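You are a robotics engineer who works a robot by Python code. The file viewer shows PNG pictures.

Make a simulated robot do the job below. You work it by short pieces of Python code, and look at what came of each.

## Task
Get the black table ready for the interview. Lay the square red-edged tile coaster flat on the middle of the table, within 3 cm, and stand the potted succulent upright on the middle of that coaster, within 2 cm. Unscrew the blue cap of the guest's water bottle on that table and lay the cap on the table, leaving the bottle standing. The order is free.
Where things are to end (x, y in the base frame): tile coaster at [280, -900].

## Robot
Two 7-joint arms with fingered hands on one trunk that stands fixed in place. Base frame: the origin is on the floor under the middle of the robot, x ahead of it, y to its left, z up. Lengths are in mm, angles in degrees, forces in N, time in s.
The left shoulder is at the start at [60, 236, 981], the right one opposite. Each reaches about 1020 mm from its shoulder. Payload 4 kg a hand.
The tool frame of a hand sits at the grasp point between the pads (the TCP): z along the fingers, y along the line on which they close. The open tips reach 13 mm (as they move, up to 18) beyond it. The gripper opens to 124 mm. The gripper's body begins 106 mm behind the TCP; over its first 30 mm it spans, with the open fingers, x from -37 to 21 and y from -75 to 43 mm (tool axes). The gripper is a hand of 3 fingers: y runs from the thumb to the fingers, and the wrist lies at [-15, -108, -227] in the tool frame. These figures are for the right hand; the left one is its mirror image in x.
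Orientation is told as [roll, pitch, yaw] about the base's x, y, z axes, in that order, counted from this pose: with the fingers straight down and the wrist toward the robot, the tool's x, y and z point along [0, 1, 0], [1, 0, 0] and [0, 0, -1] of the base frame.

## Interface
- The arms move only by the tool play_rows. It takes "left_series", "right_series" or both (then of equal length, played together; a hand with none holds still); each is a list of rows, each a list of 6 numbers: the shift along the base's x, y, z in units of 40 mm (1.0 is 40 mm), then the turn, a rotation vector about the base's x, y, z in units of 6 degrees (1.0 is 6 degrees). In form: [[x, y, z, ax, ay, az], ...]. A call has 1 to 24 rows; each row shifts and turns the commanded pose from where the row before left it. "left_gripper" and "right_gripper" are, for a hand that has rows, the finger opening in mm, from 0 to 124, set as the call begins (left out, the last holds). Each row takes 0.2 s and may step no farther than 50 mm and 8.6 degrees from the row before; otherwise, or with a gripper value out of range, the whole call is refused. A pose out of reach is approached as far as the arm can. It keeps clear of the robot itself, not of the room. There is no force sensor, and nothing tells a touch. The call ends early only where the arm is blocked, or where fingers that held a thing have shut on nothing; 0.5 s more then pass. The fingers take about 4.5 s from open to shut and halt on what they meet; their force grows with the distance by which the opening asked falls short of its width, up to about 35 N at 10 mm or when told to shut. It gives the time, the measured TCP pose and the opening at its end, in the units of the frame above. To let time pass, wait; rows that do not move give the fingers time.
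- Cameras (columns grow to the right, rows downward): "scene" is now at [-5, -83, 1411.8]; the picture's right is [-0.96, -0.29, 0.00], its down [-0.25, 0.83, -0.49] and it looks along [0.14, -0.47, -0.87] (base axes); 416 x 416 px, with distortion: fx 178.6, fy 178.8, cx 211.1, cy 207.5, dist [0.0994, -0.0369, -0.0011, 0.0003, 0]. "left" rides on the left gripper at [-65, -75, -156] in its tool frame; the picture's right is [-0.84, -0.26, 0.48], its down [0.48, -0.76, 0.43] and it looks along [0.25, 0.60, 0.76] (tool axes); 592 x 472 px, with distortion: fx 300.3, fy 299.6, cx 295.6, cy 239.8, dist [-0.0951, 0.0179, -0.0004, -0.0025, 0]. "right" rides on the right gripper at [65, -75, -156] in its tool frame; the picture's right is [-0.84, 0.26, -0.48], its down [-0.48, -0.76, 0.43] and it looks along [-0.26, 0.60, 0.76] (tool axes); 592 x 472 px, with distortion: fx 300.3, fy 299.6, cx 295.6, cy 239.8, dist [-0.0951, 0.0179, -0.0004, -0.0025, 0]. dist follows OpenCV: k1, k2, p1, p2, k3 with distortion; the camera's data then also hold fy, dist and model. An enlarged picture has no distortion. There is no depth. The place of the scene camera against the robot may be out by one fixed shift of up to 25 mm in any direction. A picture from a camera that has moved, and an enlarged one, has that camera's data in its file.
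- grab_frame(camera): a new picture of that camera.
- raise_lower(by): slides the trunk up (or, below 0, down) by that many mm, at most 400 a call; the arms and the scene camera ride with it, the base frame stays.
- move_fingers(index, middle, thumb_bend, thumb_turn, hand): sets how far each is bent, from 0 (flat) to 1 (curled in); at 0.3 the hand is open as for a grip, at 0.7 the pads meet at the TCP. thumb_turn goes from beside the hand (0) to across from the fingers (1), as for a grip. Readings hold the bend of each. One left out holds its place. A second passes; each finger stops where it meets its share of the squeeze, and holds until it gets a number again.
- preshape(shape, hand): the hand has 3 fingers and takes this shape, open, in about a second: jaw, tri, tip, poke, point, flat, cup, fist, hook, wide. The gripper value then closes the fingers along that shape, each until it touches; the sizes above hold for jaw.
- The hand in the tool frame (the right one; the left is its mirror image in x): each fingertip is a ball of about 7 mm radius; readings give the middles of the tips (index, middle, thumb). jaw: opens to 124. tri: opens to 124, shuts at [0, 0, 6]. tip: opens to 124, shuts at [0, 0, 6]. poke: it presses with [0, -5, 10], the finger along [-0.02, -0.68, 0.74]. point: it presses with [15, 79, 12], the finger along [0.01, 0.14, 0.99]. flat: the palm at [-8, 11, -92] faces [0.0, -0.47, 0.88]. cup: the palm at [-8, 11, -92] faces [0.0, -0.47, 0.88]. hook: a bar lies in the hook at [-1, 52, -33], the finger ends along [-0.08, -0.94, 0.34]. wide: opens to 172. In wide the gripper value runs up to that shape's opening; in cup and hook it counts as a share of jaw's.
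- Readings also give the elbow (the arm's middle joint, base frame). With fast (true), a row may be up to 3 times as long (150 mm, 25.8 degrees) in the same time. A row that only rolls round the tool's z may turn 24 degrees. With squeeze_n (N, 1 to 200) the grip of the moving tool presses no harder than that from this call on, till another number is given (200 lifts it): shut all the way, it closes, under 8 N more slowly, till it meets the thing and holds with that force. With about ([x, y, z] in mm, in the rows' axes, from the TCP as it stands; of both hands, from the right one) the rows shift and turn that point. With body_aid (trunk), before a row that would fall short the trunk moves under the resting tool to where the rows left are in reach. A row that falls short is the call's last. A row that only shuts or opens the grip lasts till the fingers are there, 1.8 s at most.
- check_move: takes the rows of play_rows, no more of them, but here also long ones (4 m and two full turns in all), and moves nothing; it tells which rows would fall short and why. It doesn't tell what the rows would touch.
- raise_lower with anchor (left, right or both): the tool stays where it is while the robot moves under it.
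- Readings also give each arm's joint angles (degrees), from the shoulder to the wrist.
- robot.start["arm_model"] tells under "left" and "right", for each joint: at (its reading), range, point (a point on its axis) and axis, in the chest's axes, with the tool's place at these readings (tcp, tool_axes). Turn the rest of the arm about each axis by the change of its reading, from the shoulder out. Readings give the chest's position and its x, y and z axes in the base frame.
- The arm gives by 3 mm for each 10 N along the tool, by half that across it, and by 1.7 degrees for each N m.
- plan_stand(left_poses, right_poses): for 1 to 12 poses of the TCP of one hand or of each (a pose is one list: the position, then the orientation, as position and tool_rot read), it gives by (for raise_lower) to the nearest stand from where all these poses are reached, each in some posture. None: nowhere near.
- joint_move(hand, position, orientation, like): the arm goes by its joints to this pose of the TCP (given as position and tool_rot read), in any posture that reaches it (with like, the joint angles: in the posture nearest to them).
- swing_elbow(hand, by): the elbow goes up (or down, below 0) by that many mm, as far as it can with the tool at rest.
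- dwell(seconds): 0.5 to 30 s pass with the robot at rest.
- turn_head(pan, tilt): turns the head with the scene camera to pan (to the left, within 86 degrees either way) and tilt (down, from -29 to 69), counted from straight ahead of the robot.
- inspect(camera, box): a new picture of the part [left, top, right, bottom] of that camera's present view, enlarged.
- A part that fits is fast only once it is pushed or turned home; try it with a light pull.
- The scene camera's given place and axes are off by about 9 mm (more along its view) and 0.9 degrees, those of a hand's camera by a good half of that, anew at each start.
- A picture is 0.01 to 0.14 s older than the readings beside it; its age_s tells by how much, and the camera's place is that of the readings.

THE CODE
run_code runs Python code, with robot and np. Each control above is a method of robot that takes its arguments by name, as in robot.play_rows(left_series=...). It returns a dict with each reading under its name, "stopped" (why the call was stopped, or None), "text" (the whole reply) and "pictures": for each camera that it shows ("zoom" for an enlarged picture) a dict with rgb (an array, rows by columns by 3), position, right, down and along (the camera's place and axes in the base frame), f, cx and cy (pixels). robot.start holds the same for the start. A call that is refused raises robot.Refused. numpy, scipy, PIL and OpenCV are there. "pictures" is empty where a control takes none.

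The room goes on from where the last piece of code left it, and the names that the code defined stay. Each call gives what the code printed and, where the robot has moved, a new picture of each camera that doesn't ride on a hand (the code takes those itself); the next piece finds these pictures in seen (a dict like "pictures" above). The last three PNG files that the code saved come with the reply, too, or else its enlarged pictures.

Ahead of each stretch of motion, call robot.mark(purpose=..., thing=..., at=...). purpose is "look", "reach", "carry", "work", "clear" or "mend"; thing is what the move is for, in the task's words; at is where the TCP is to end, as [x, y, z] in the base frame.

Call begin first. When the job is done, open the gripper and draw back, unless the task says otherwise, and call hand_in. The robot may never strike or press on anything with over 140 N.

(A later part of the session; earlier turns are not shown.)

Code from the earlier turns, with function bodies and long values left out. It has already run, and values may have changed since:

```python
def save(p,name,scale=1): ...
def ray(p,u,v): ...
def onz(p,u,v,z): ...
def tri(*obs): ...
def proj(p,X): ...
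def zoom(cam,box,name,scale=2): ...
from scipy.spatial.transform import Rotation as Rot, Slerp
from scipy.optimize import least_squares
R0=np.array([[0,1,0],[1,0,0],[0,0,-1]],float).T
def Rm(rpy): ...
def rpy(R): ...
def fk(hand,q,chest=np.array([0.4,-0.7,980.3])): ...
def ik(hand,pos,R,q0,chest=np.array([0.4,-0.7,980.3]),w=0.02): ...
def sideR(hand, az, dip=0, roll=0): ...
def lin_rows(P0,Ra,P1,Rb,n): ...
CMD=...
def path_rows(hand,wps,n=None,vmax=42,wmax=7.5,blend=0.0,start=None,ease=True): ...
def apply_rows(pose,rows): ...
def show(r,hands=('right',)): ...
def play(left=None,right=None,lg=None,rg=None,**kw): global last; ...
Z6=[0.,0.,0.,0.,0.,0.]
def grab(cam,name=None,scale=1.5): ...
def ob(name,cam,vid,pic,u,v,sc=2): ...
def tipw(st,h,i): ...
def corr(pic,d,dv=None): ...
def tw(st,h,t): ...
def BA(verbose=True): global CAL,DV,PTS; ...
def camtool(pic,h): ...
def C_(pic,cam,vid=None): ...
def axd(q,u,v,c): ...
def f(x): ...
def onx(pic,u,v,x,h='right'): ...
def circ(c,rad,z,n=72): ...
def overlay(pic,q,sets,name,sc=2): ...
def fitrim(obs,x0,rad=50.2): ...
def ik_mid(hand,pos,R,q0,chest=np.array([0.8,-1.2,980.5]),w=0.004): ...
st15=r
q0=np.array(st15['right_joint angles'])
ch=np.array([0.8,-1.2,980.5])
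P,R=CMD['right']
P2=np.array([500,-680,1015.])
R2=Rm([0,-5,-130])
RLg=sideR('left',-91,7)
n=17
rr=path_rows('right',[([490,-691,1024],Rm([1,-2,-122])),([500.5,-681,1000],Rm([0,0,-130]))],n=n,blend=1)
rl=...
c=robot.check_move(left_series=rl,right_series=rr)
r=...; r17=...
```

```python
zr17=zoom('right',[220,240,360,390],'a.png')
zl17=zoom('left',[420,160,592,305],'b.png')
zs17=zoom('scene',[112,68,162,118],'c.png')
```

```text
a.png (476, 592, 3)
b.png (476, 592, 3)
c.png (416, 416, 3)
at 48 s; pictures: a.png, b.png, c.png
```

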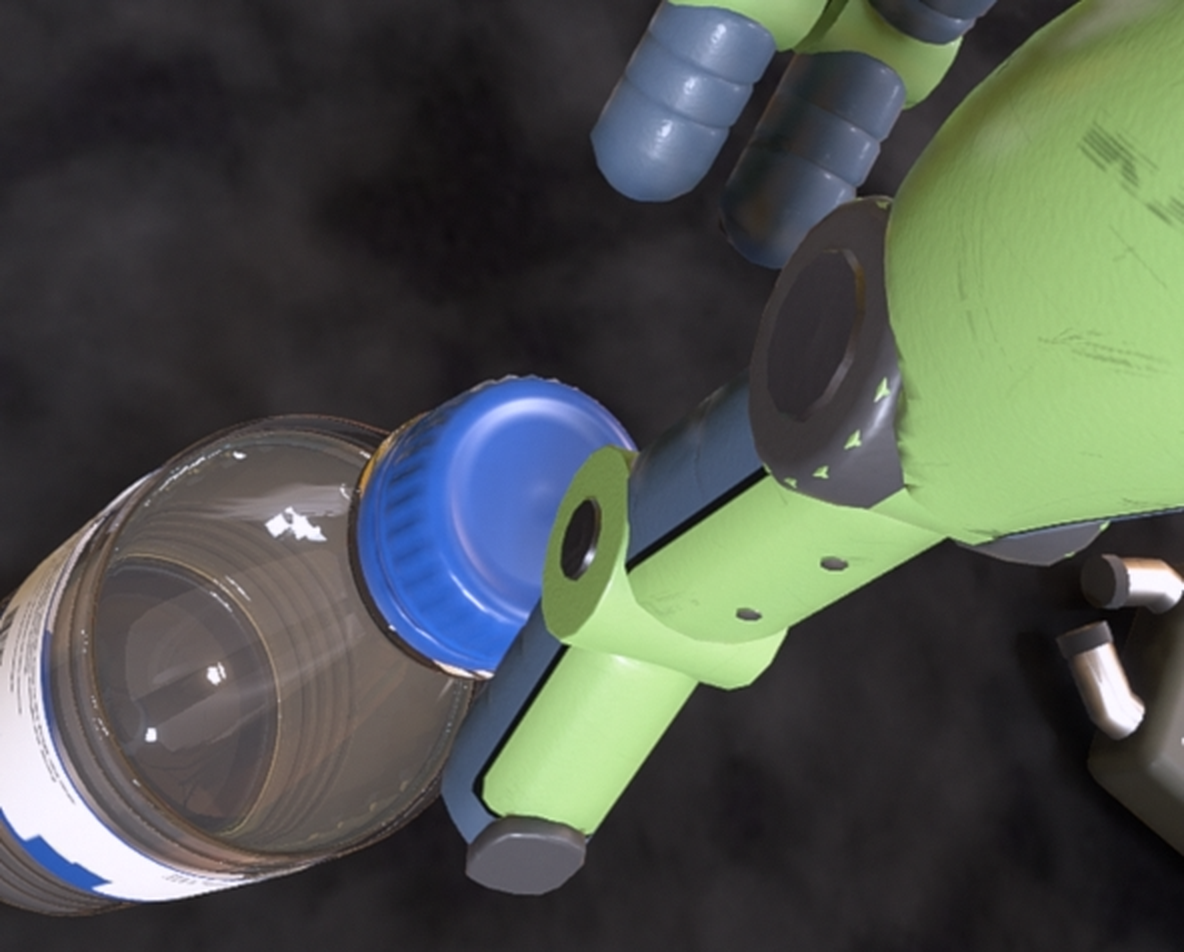

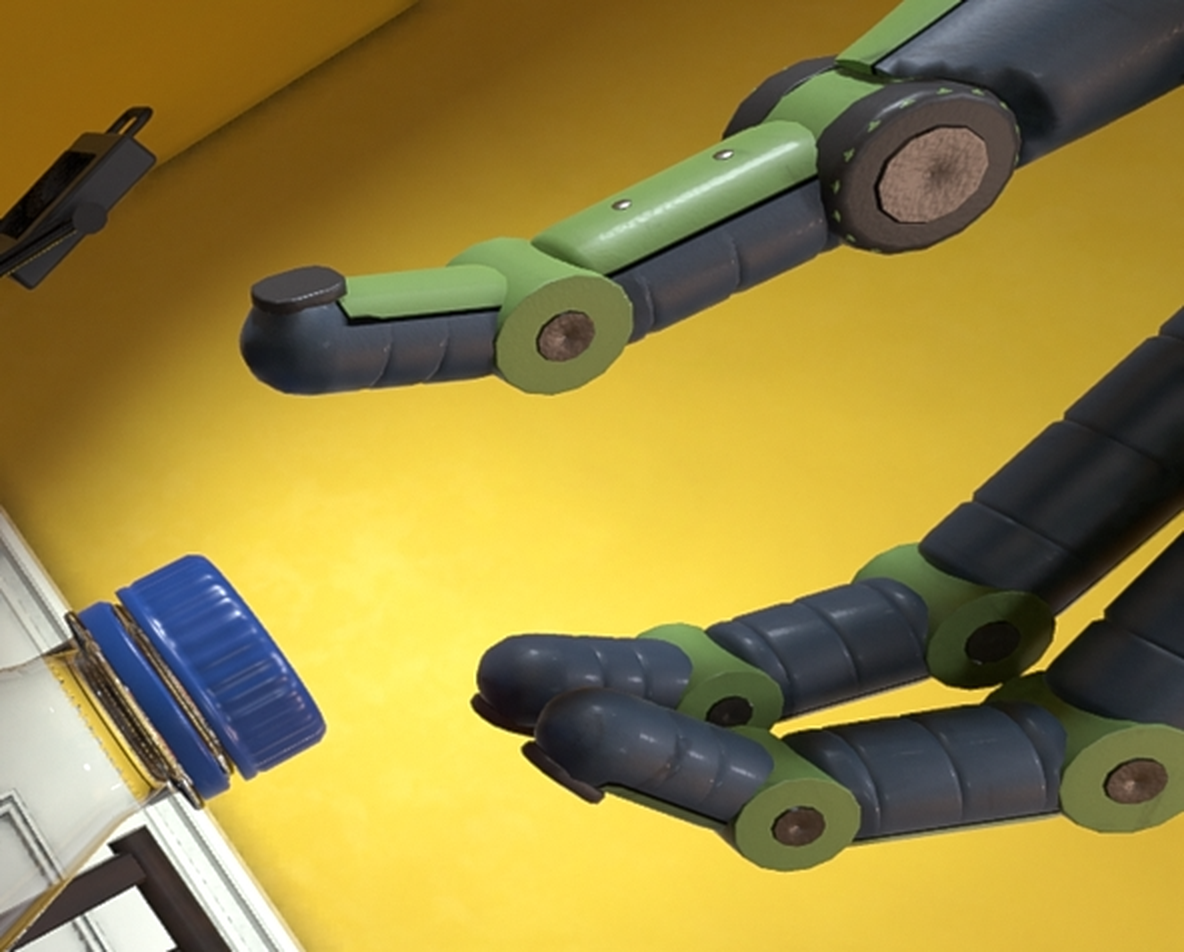

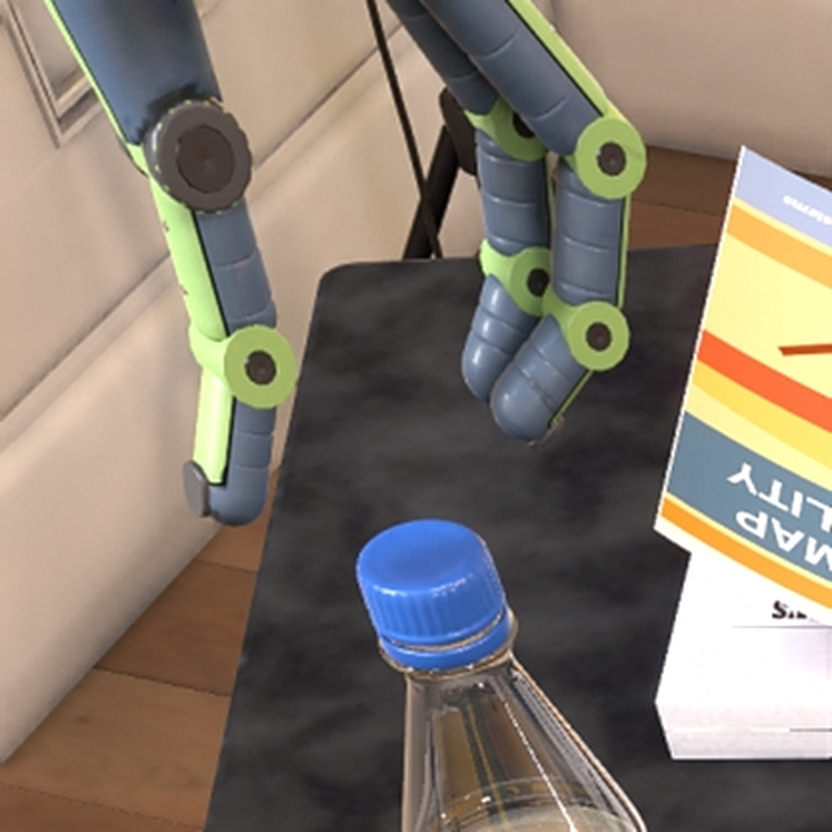

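```python
Pr,Rr=camtool(r17,'right');print(Pr,rpy(Rr))
T=np.array([[7.9,33.6,5.2],[-8.8,34.2,4.8],[-0.1,-34,7.0]]);TW=Pr+T@Rr.T
def localfit(pic,cam,uv,W,vid=None):
    q=C_(pic,cam,vid)
    def f(x):
        qq=corr(q,x);out=[]
        for (u,v),w in zip(uv,W):
            o,d=ray(qq,u/2,v/2);e=w-o;out+=list((e-d*(e@d))/0.6)
        return np.r_[out,x/np.array([3,3,4,.35,.35,.35])]
    rr=least_squares(f,np.zeros(6));print(cam,rr.x.round(2),(rr.fun[:-6]*0.6).round(1));return corr(q,rr.x),rr.x
ql,dl=localfit(zl17,'left',[(532,684),(596,742),(305,337)],TW)
qs,ds=localfit(zs17,'scene',[(491,371),(521,411),(234,495)],TW,100)
qr=C_(zr17,'right');print(proj(qr,TW)*2)
def intool(X): return (Rr.T@(X-Pr)).round(1)
X,e=tri((ql,262/2,642/2),(qs,423/2,556/2));print('cap',X,intool(X),e)
X,e=tri((ql,262/2,642/2),(qs,423/2,556/2),(qr,549/2,507/2));print('cap',X,intool(X),e);CAP=X
for n,a,b in [('IP',(566,335),(261,368)),('MCP',(932,174),(204,158)),('mDIP',(798,826),(599,337)),('iDIP',(729,713),(537,279)),('mPIP',(1136,780),(611,157))]:
    X,e=tri((ql,a[0]/2,a[1]/2),(qs,b[0]/2,b[1]/2));print(n,intool(X),e)
overlay(zr17,qr,[(circ(CAP,15,CAP[2]-1),'red'),(circ(CAP,15.3,CAP[2]-14),'yellow')],'a.png')
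overlay(zl17,ql,[(circ(CAP,15,CAP[2]-1),'red'),(circ(CAP,15.3,CAP[2]-14),'yellow')],'b.png')
```

```text
[ 500.11946914 -680.69771009  997.924009  ] [   0.09979076   -0.18044925 -129.89807252]
left [ 2.34  4.31  3.15 -0.19  0.01  0.11] [ 0.2  0.  -0.2  0.3  0.1  0.2 -0.6 -0.3 -0.1]
scene [ 0.91 -0.37 -1.58 -0.03  0.    0.33] [-0.4  0.3 -1.  -0.3 -0.5  0.4  0.7  0.1  0.6]
[[650.9256248  145.89717968]
 [776.35564798 208.07028896]
 [529.86386725 790.5723929 ]]
cap [ 497.4 -681.2  965.3] [-1.8  2.  32.6] [0.3, 0.3]
cap [ 496.6 -680.   965.7] [-3.2  1.6 32.2] [0.7, 0.5, 0.4]
IP [ -4.  -18.3 -17.6] [0.2, 0.2]
MCP [ -3.7 -13.7 -58.8] [0.0, 0.0]
mDIP [-15.6  54.3  -8.5] [0.2, 0.2]
iDIP [  4.5  49.4 -13.4] [0.1, 0.1]
mPIP [-15.9  67.9 -42.7] [0.1, 0.1]
at 48 s; pictures: a.png, b.png
```

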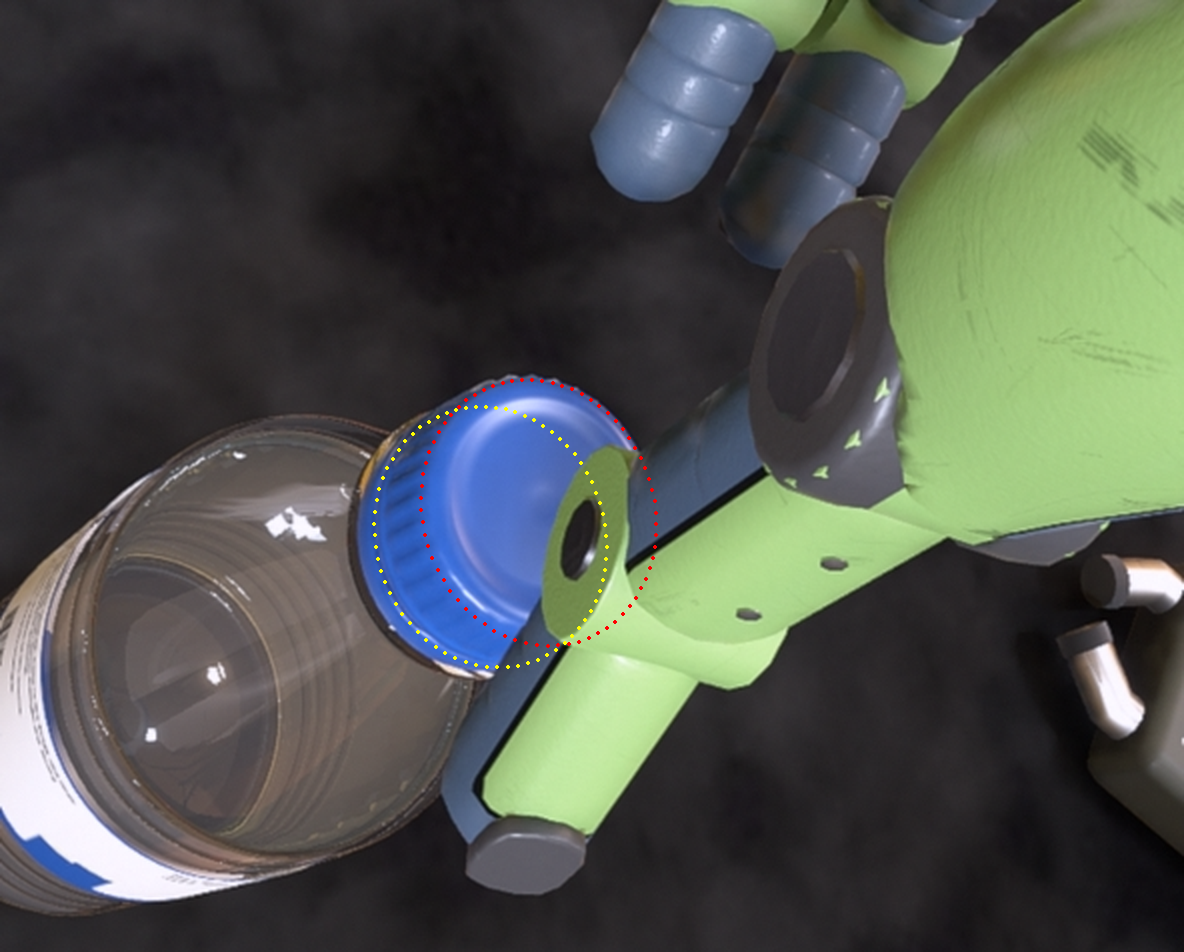

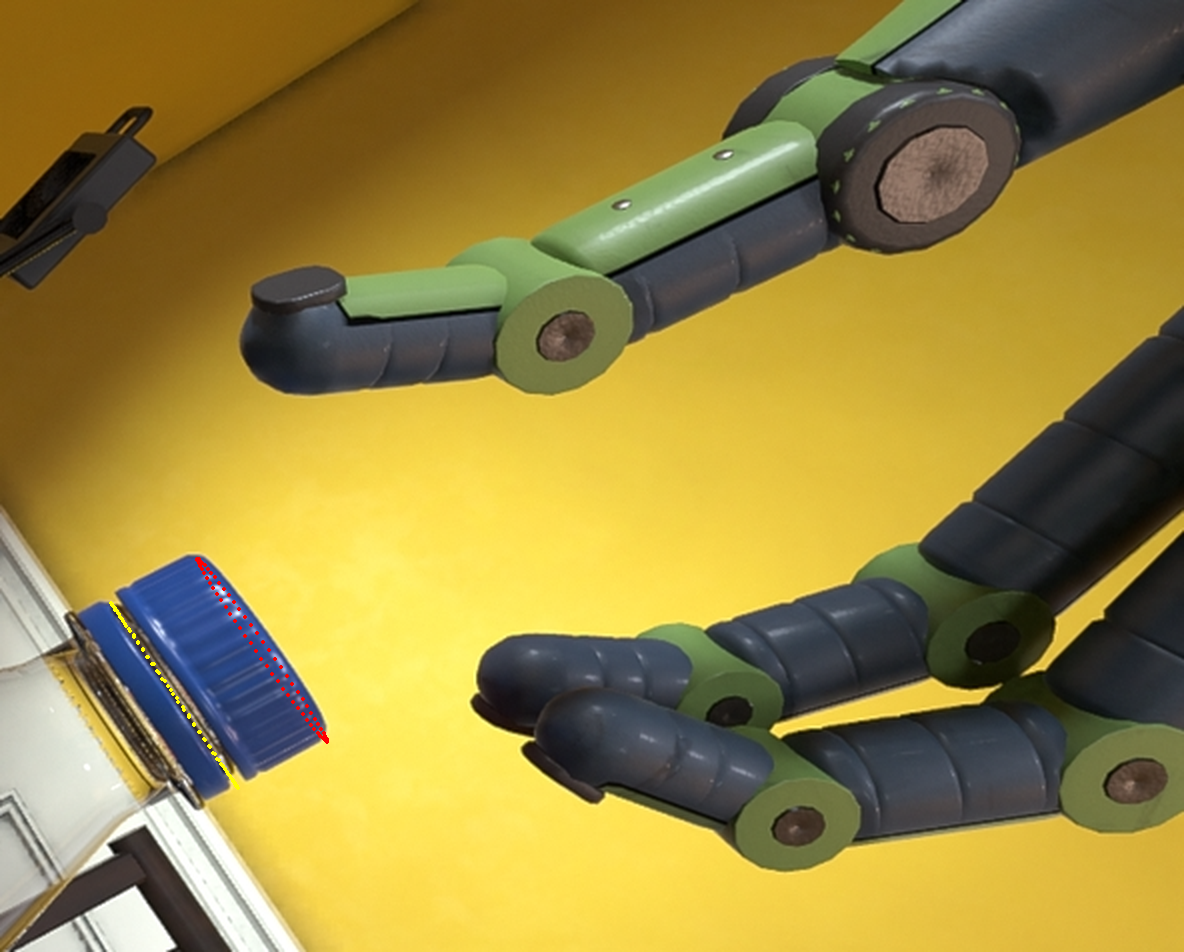

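```python
P=CMD['right'][0]
rows=path_rows('right',[(P+[-0.6,3.2,-12],Rm([0,-8,-130])),(P+[-0.7,3.5,-37.4],Rm([0,-10,-130]))],vmax=11,wmax=4.5)
r=play(right=rows);st18=r
zl18=zoom('left',[400,190,540,310],'a.png')
zr18=zoom('right',[220,220,360,390],'b.png')
zs18=zoom('scene',[112,78,162,128],'c.png')
```

```text
t 50.3 stopped None chest [2.3, -2.7, 982.6]
right [501.2, -677.9, 962.1] [0.0, -9.8, -130.0] open 52.6 cmd [ 499.8 -677.5  962.6] [   0.  -10. -130.]
  tips [[7.2, 32.9, 5.5], [-9.5, 34.5, 4.5], [-0.3, -33.8, 7.0]] bend [0.53, 0.53, 0.53, 1.0] q [-19.9, 59.1, -95.3, 80.6, 5.1, 65.9, 79.2] elbow [391.0, -231.6, 1202.0]
a.png (476, 592, 3)
b.png (476, 592, 3)
c.png (416, 416, 3)
at 50 s; pictures: scene, a.png, b.png, c.png
```

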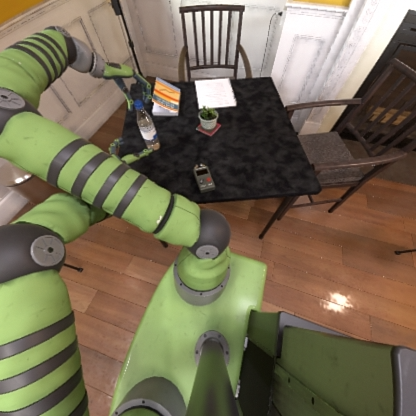

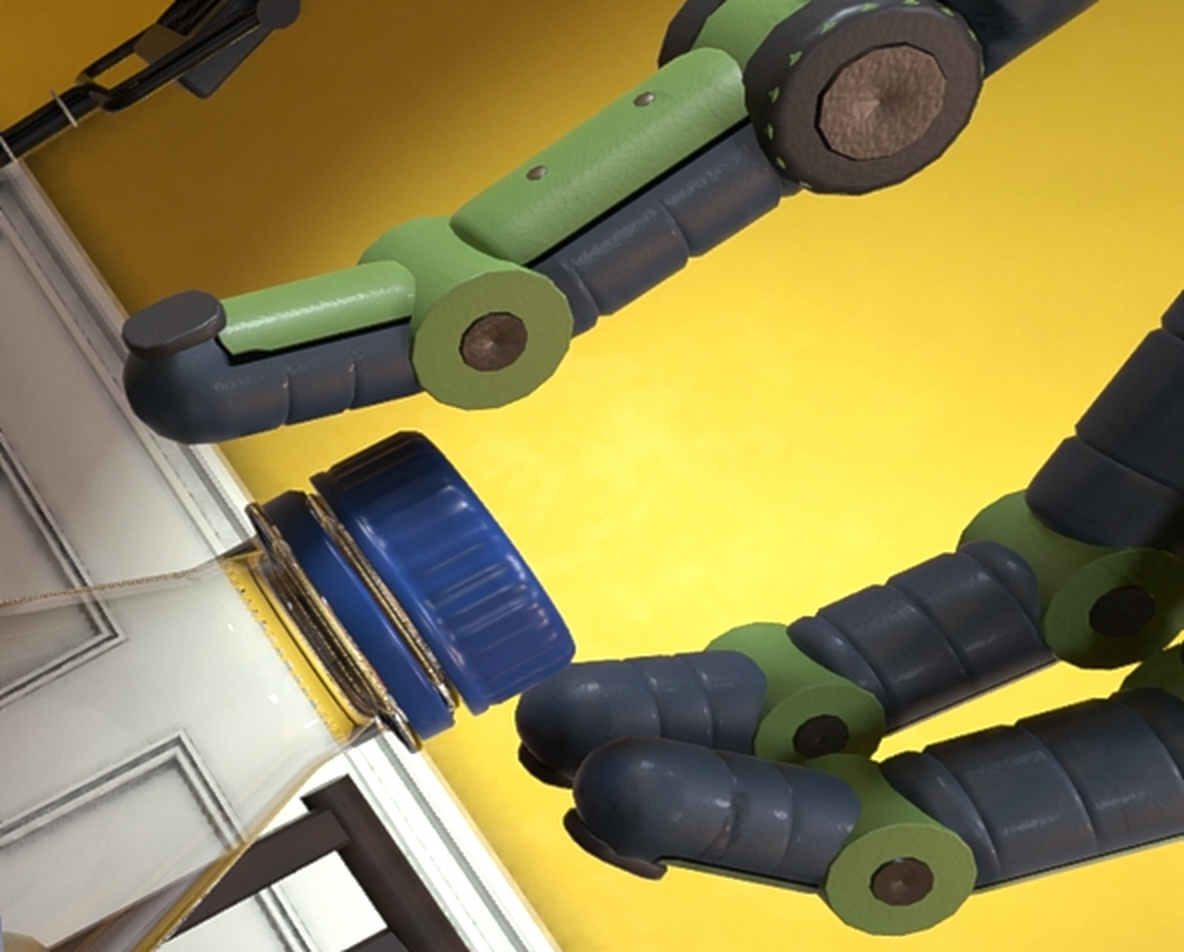

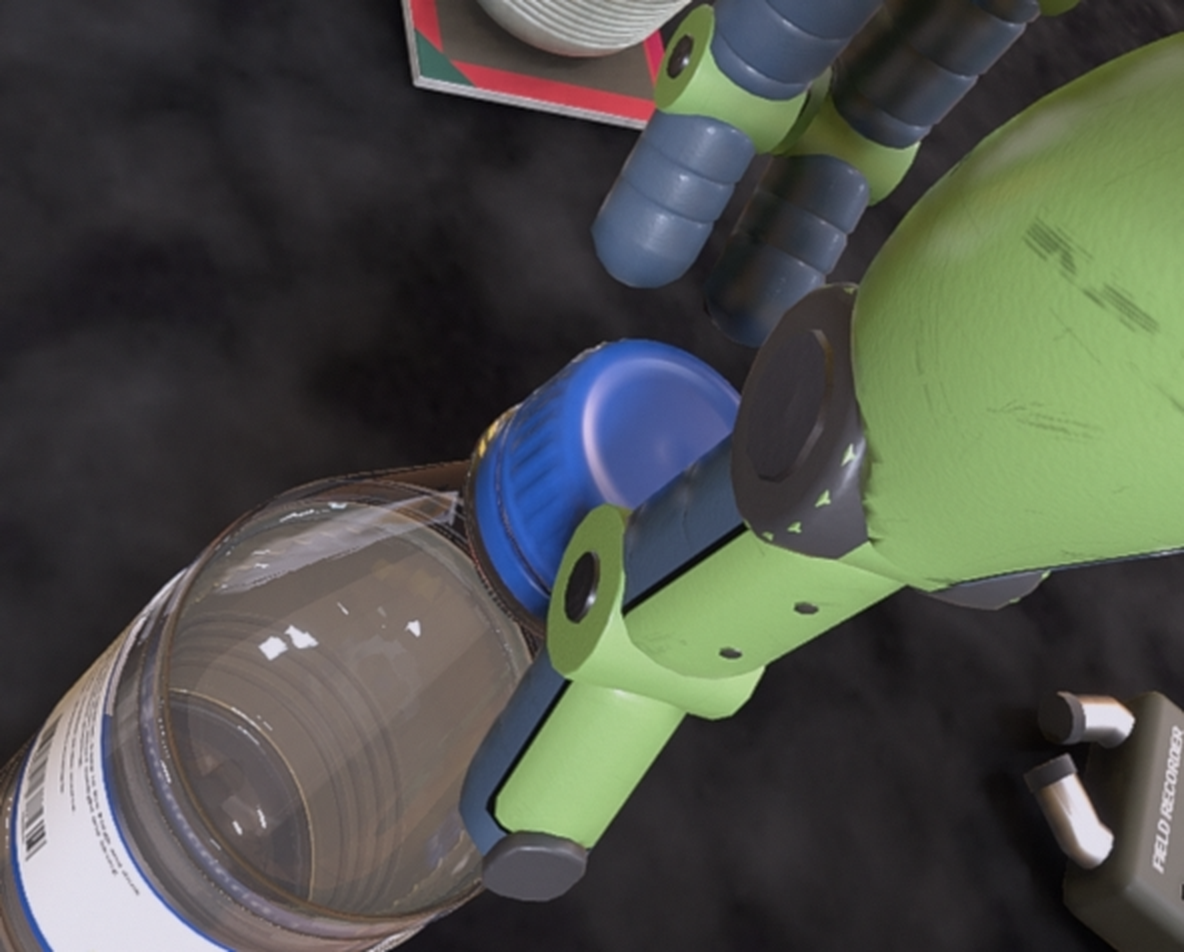

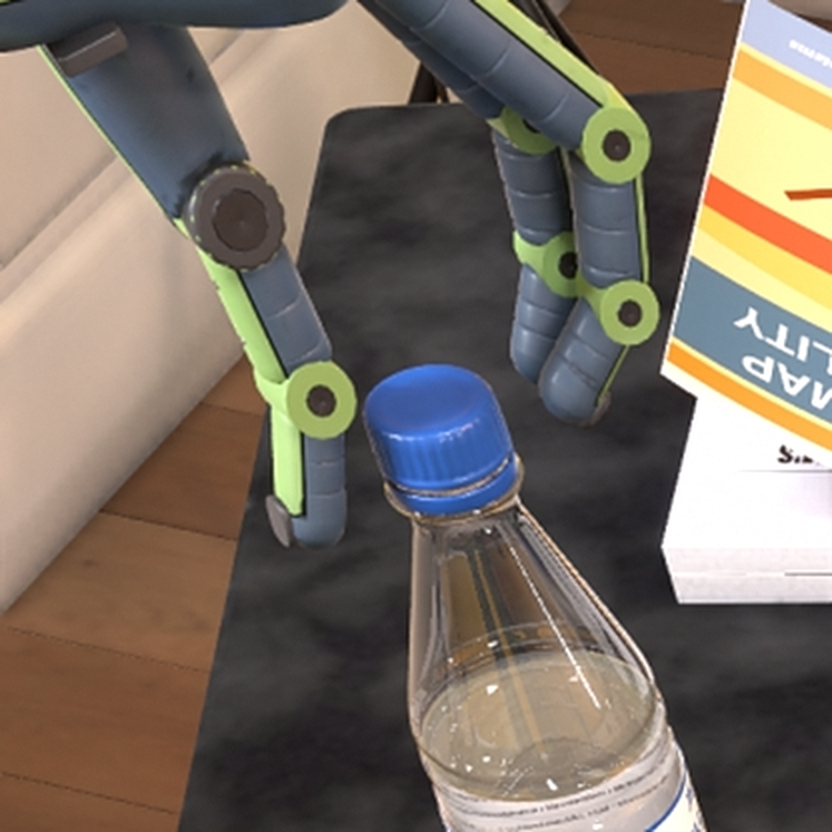

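```python
QL=lambda z:corr(C_(z,'left'),dl);QS=lambda z:corr(C_(z,'scene',100),ds)
ql,qs=QL(zl18),QS(zs18)
c,e=tri((ql,500/2,537/2),(qs,429/2,398/2));print(c,e)
hd=np.array([np.cos(np.radians(-130)),np.sin(np.radians(-130)),0]);xd=np.cross([0,0,1],hd)
D=[]
for a,b in [((580,720),(540,352)),((641,800),(569,393)),((197,374),(314,517))]:
    X,e=tri((ql,a[0]/2,a[1]/2),(qs,b[0]/2,b[1]/2));d=X-c;D.append([d@xd,d@hd,d[2]]);print(np.round(D[-1],1),e)
print(camtool(zr18,'right')[0])
```

```text
[ 497.6 -681.5  965.8] [0.5, 0.5]
[ 8.4 31.1 -3.1] [0.1, 0.1]
[-10.3  30.6  -3.4] [0.2, 0.2]
[ -1.2 -35.9 -16.9] [0.7, 0.7]
[ 500.88687623 -675.74589246  961.49192939]
at 50 s; pictures: none, as the robot has not moved
```

```python
d=0.7*hd+0.8*xd+[0,0,-2.4]
r=play(right=[list(d/40)+[0,0,0]]+[Z6]*5,rg=18,squeeze_n=200);st19=r
zl19=zoom('left',[400,190,540,310],'a.png')
zr19=zoom('right',[220,220,360,390],'b.png')
zs19=zoom('scene',[112,78,162,128],'c.png')
```

```text
t 52.0 stopped None chest [2.3, -2.6, 982.2]
right [501.3, -679.7, 959.3] [0.0, -9.9, -130.0] open 29.5 cmd [ 500.  -678.6  960.2] [   0.  -10. -130.]
  tips [[9.6, 22.1, 5.2], [-9.8, 23.0, 4.8], [0.3, -21.0, 7.9]] bend [0.6, 0.59, 0.61, 1.0] q [-19.5, 59.2, -95.1, 80.3, 5.0, 65.8, 79.4] elbow [393.7, -234.5, 1199.7]
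a.png (476, 592, 3)
b.png (476, 592, 3)
c.png (416, 416, 3)
at 52 s; pictures: scene, a.png, b.png, c.png
```

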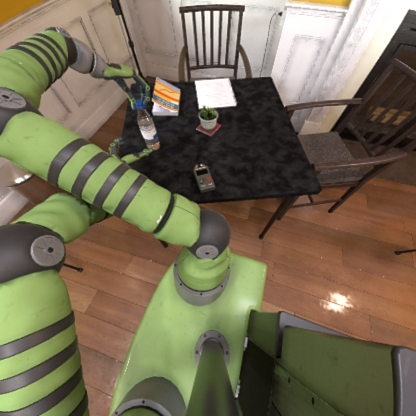

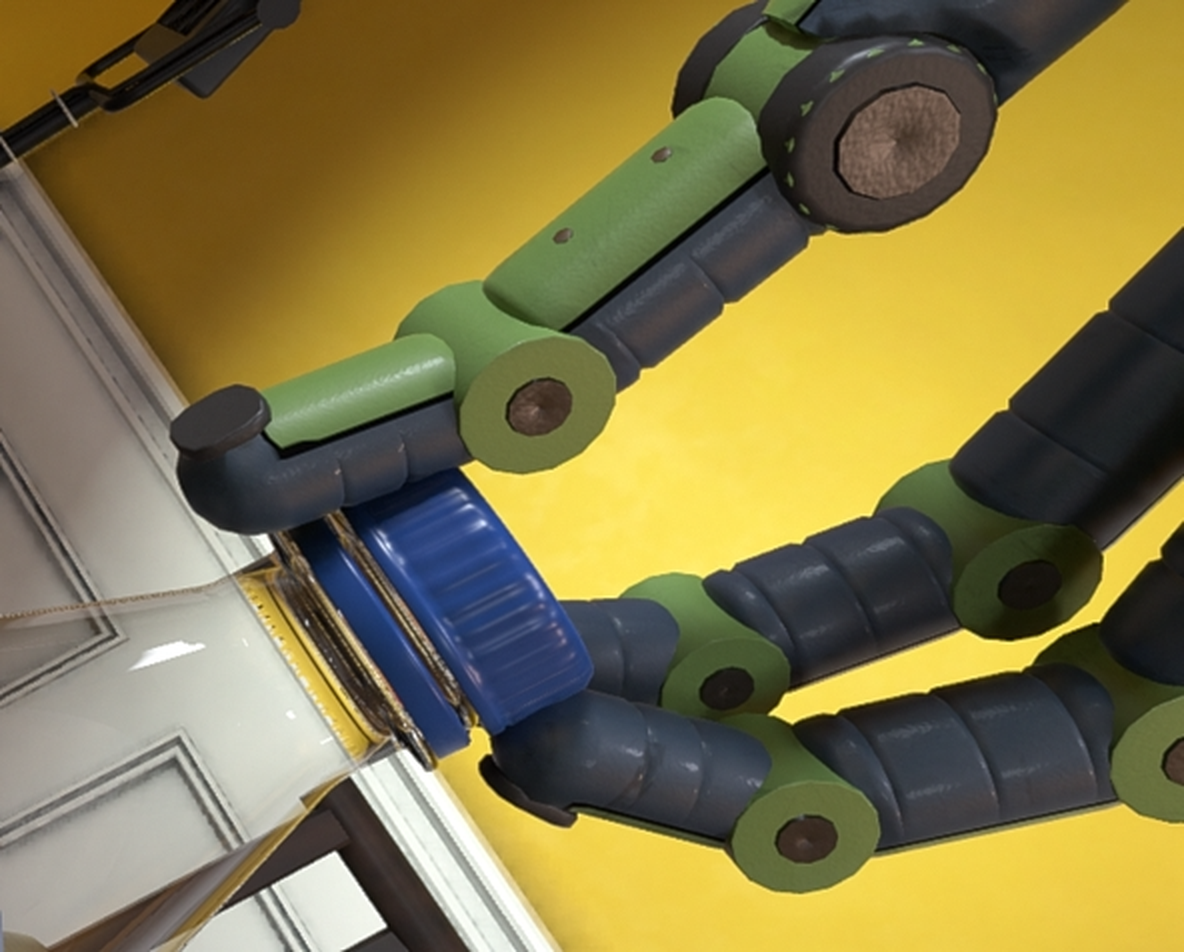

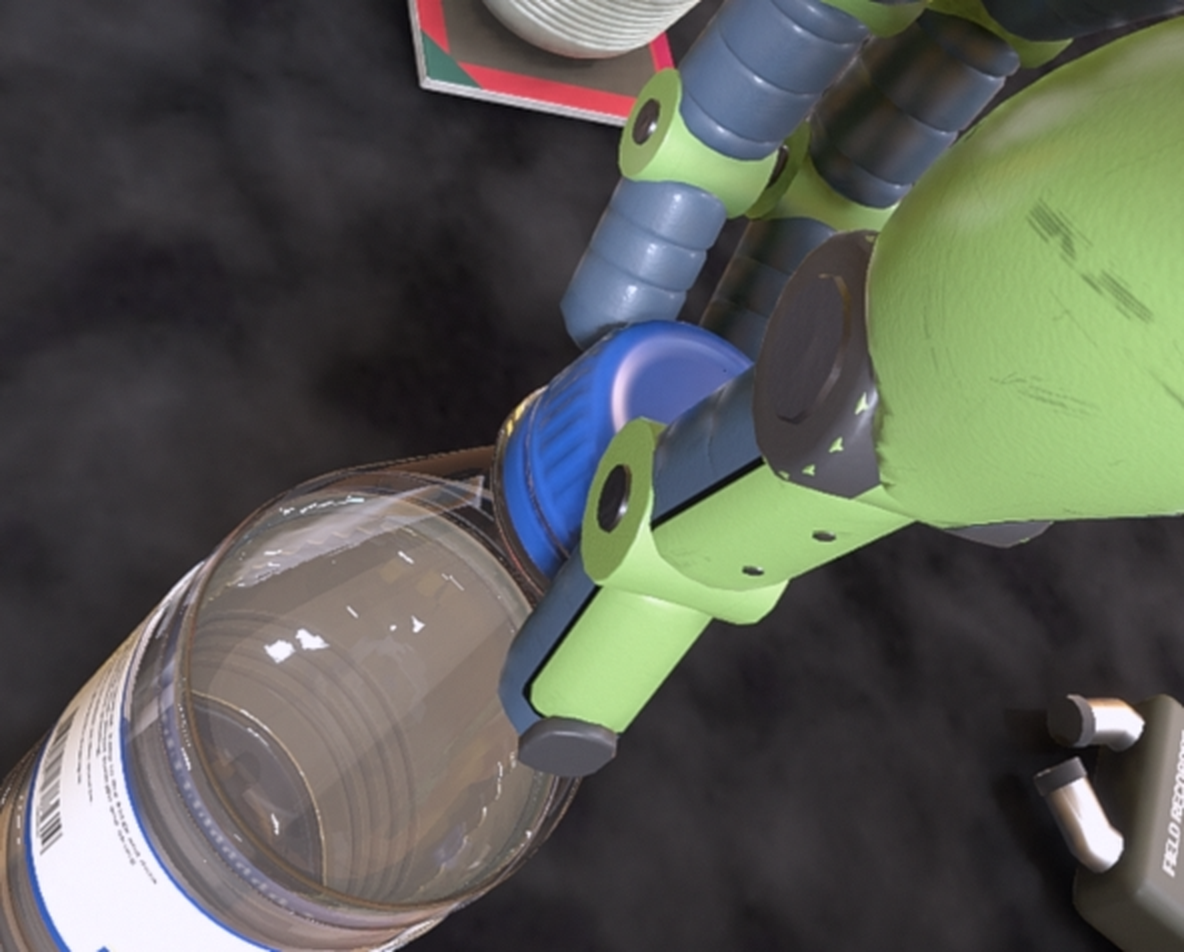

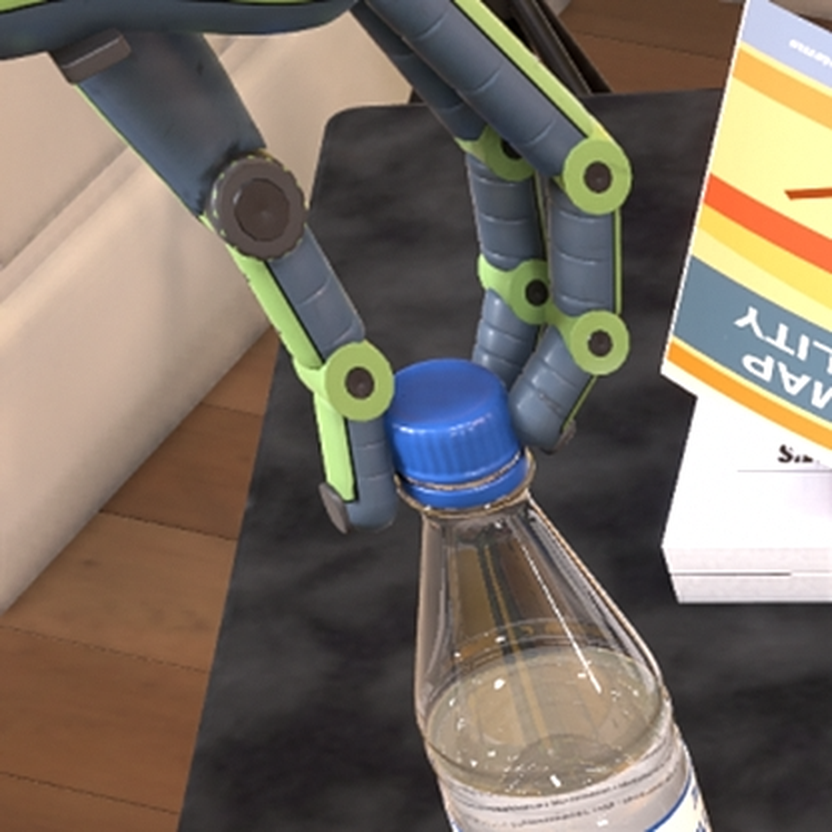

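```python
P=CMD['right'][0];dB=np.array([-12.8,32.7,0])
pts=[P,P+[0,0,2],P+[0,0,5.5],P+0.08*dB+[0,0,8],P+0.28*dB+[0,0,9],P+0.52*dB+[0,0,9],P+0.76*dB+[0,0,9],P+0.93*dB+[0,0,8],P+dB+[0,0,5.5],P+dB+[0,0,2.5],P+dB+[0,0,0.6],P+dB+[0,0,-0.4]]
rr=[list((pts[i+1]-pts[i])/40)+[0,0,0] for i in range(len(pts)-1)]
rl=path_rows('left',[([476.5,-660,849],RLg)],n=len(rr))
c=robot.check_move(left_series=rl,right_series=rr);print(c['text'])
if 'every row is in reach' in c['text']:
    robot.mark(purpose='carry',thing='water bottle',at=[round(float(x)) for x in pts[-1]])
    r=play(left=rl,right=rr);st20=r
    r20=grab('right','a.png',2);l20=grab('left','b.png',2)
    s20=zoom('scene',[106,90,186,170],'c.png')
```

```text
every row is in reach
left fingertips at the last pose, as now bent (base frame): [[545.0, -664.0, 858.0], [545.0, -662.0, 841.0], [407.0, -658.0, 850.0]]
right fingertips at the last pose, as now bent (base frame): [[480.0, -669.0, 959.0], [465.0, -658.0, 959.0], [500.0, -631.0, 948.0]]
t 54.9 stopped None chest [2.2, -2.7, 982.4]
left [475.5, -658.3, 851.4] [-83.0, 0.2, -1.0] open 123.8 cmd [ 476.5 -660.   849. ] [-83.   0.  -1.]
  tips [[-8.4, 68.7, 5.3], [8.6, 68.5, 5.5], [-0.4, -69.3, 1.9]] bend [0.3, 0.3, 0.3, 0.98] q [-60.0, 95.3, 4.8, 45.0, 19.4, -30.9, 55.3] elbow [254.7, -112.3, 1025.3]
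right [488.3, -645.0, 961.6] [0.0, -10.0, -129.8] open 26.8 cmd [ 487.2 -645.9  959.8] [   0.  -10. -130.]
  tips [[7.6, 20.2, 5.1], [-9.9, 24.0, 6.6], [-0.8, -17.0, 9.7]] bend [0.61, 0.59, 0.62, 1.0] q [-25.7, 59.7, -97.1, 87.0, 4.3, 64.4, 80.4] elbow [383.2, -196.8, 1214.8]
c.png (416, 416, 3)
at 55 s; pictures: scene, a.png, b.png, c.png
```

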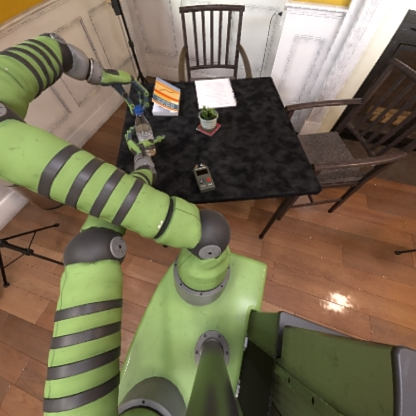

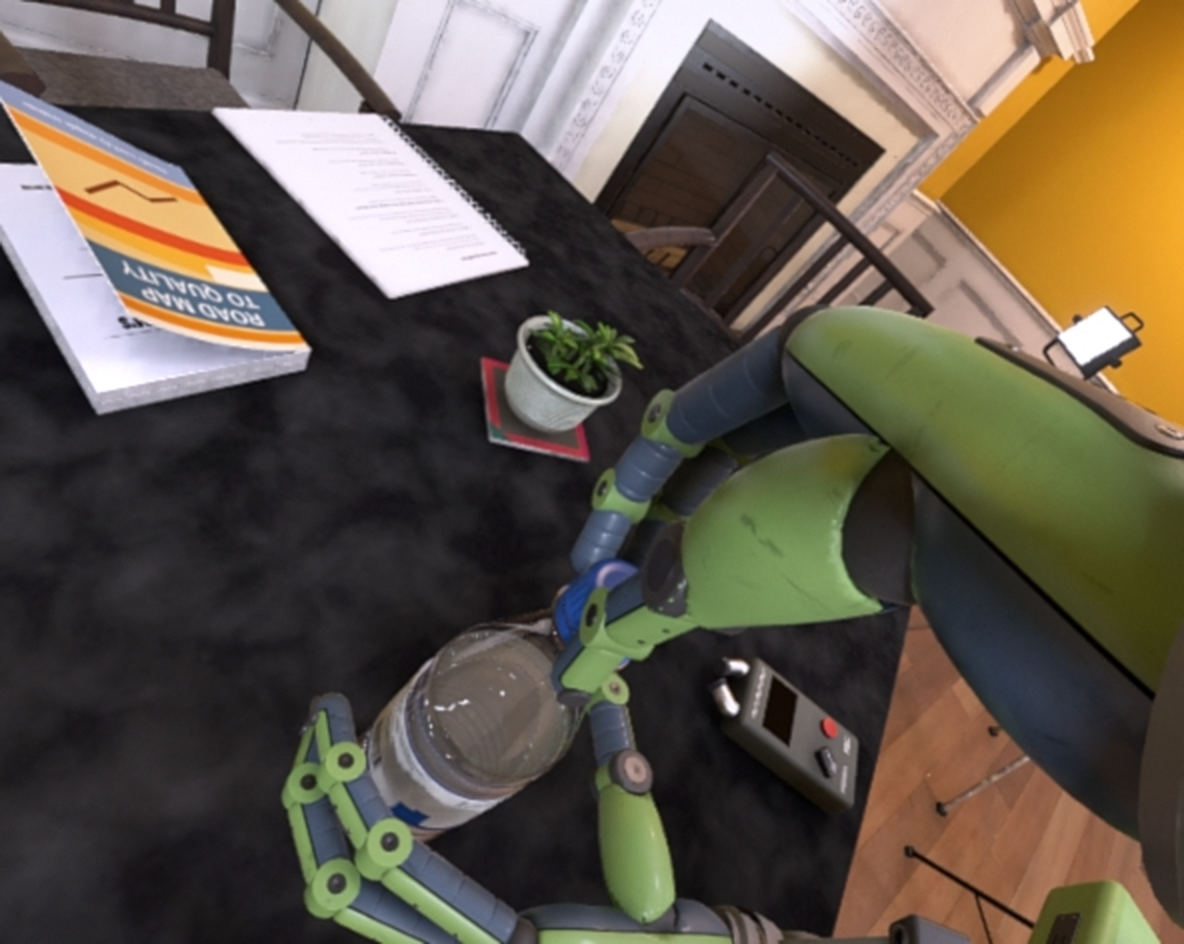

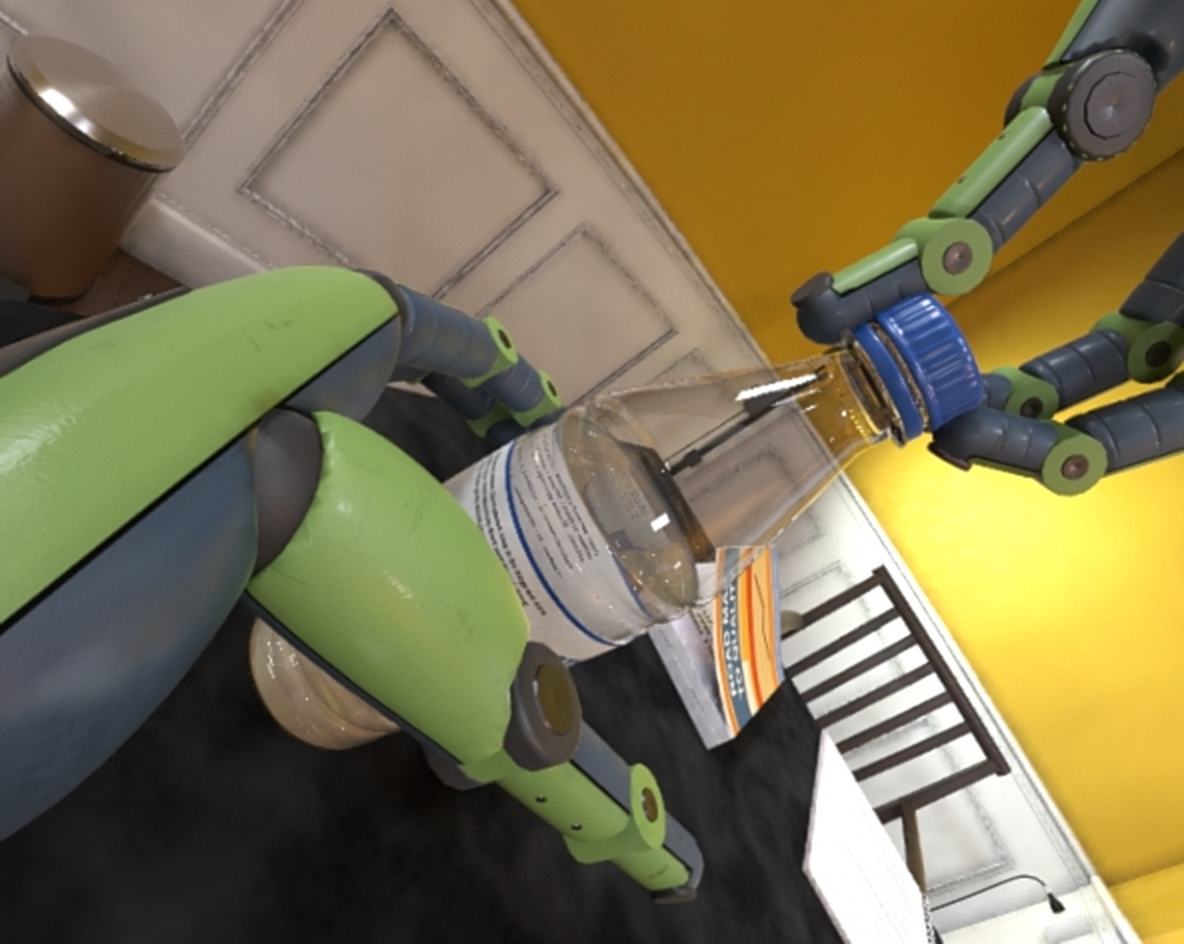

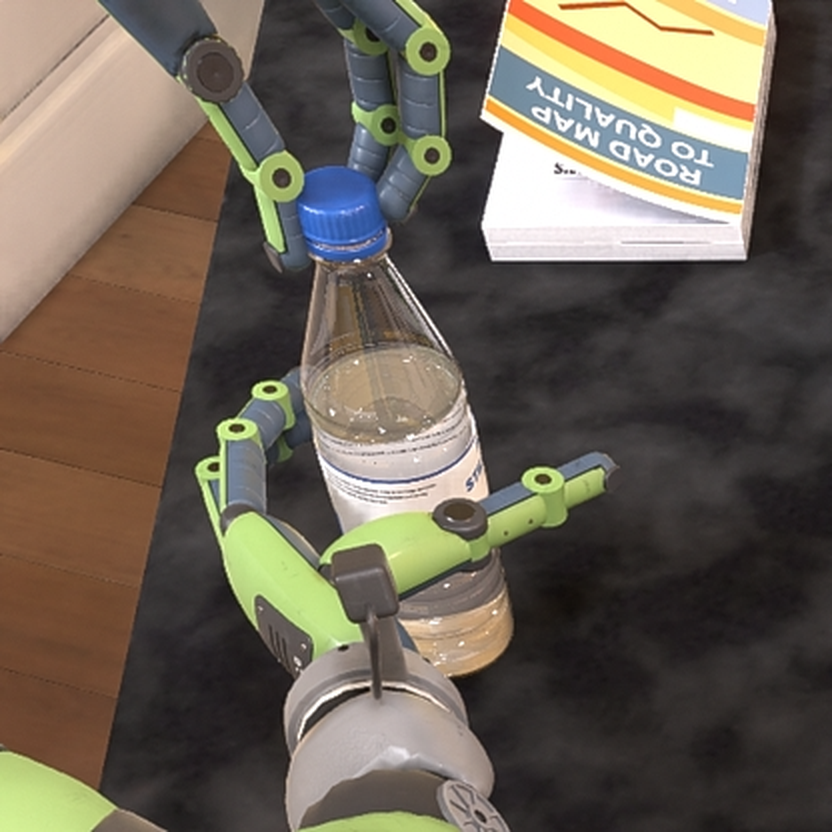

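```python
zl20=zoom('left',[200,120,510,370],'a.png')
zr20=zoom('right',[135,260,345,430],'b.png')
zs20=zoom('scene',[114,102,170,158],'c.png')
```

```text
a.png (476, 592, 3)
b.png (476, 592, 3)
c.png (416, 416, 3)
at 55 s; pictures: a.png, b.png, c.png
```

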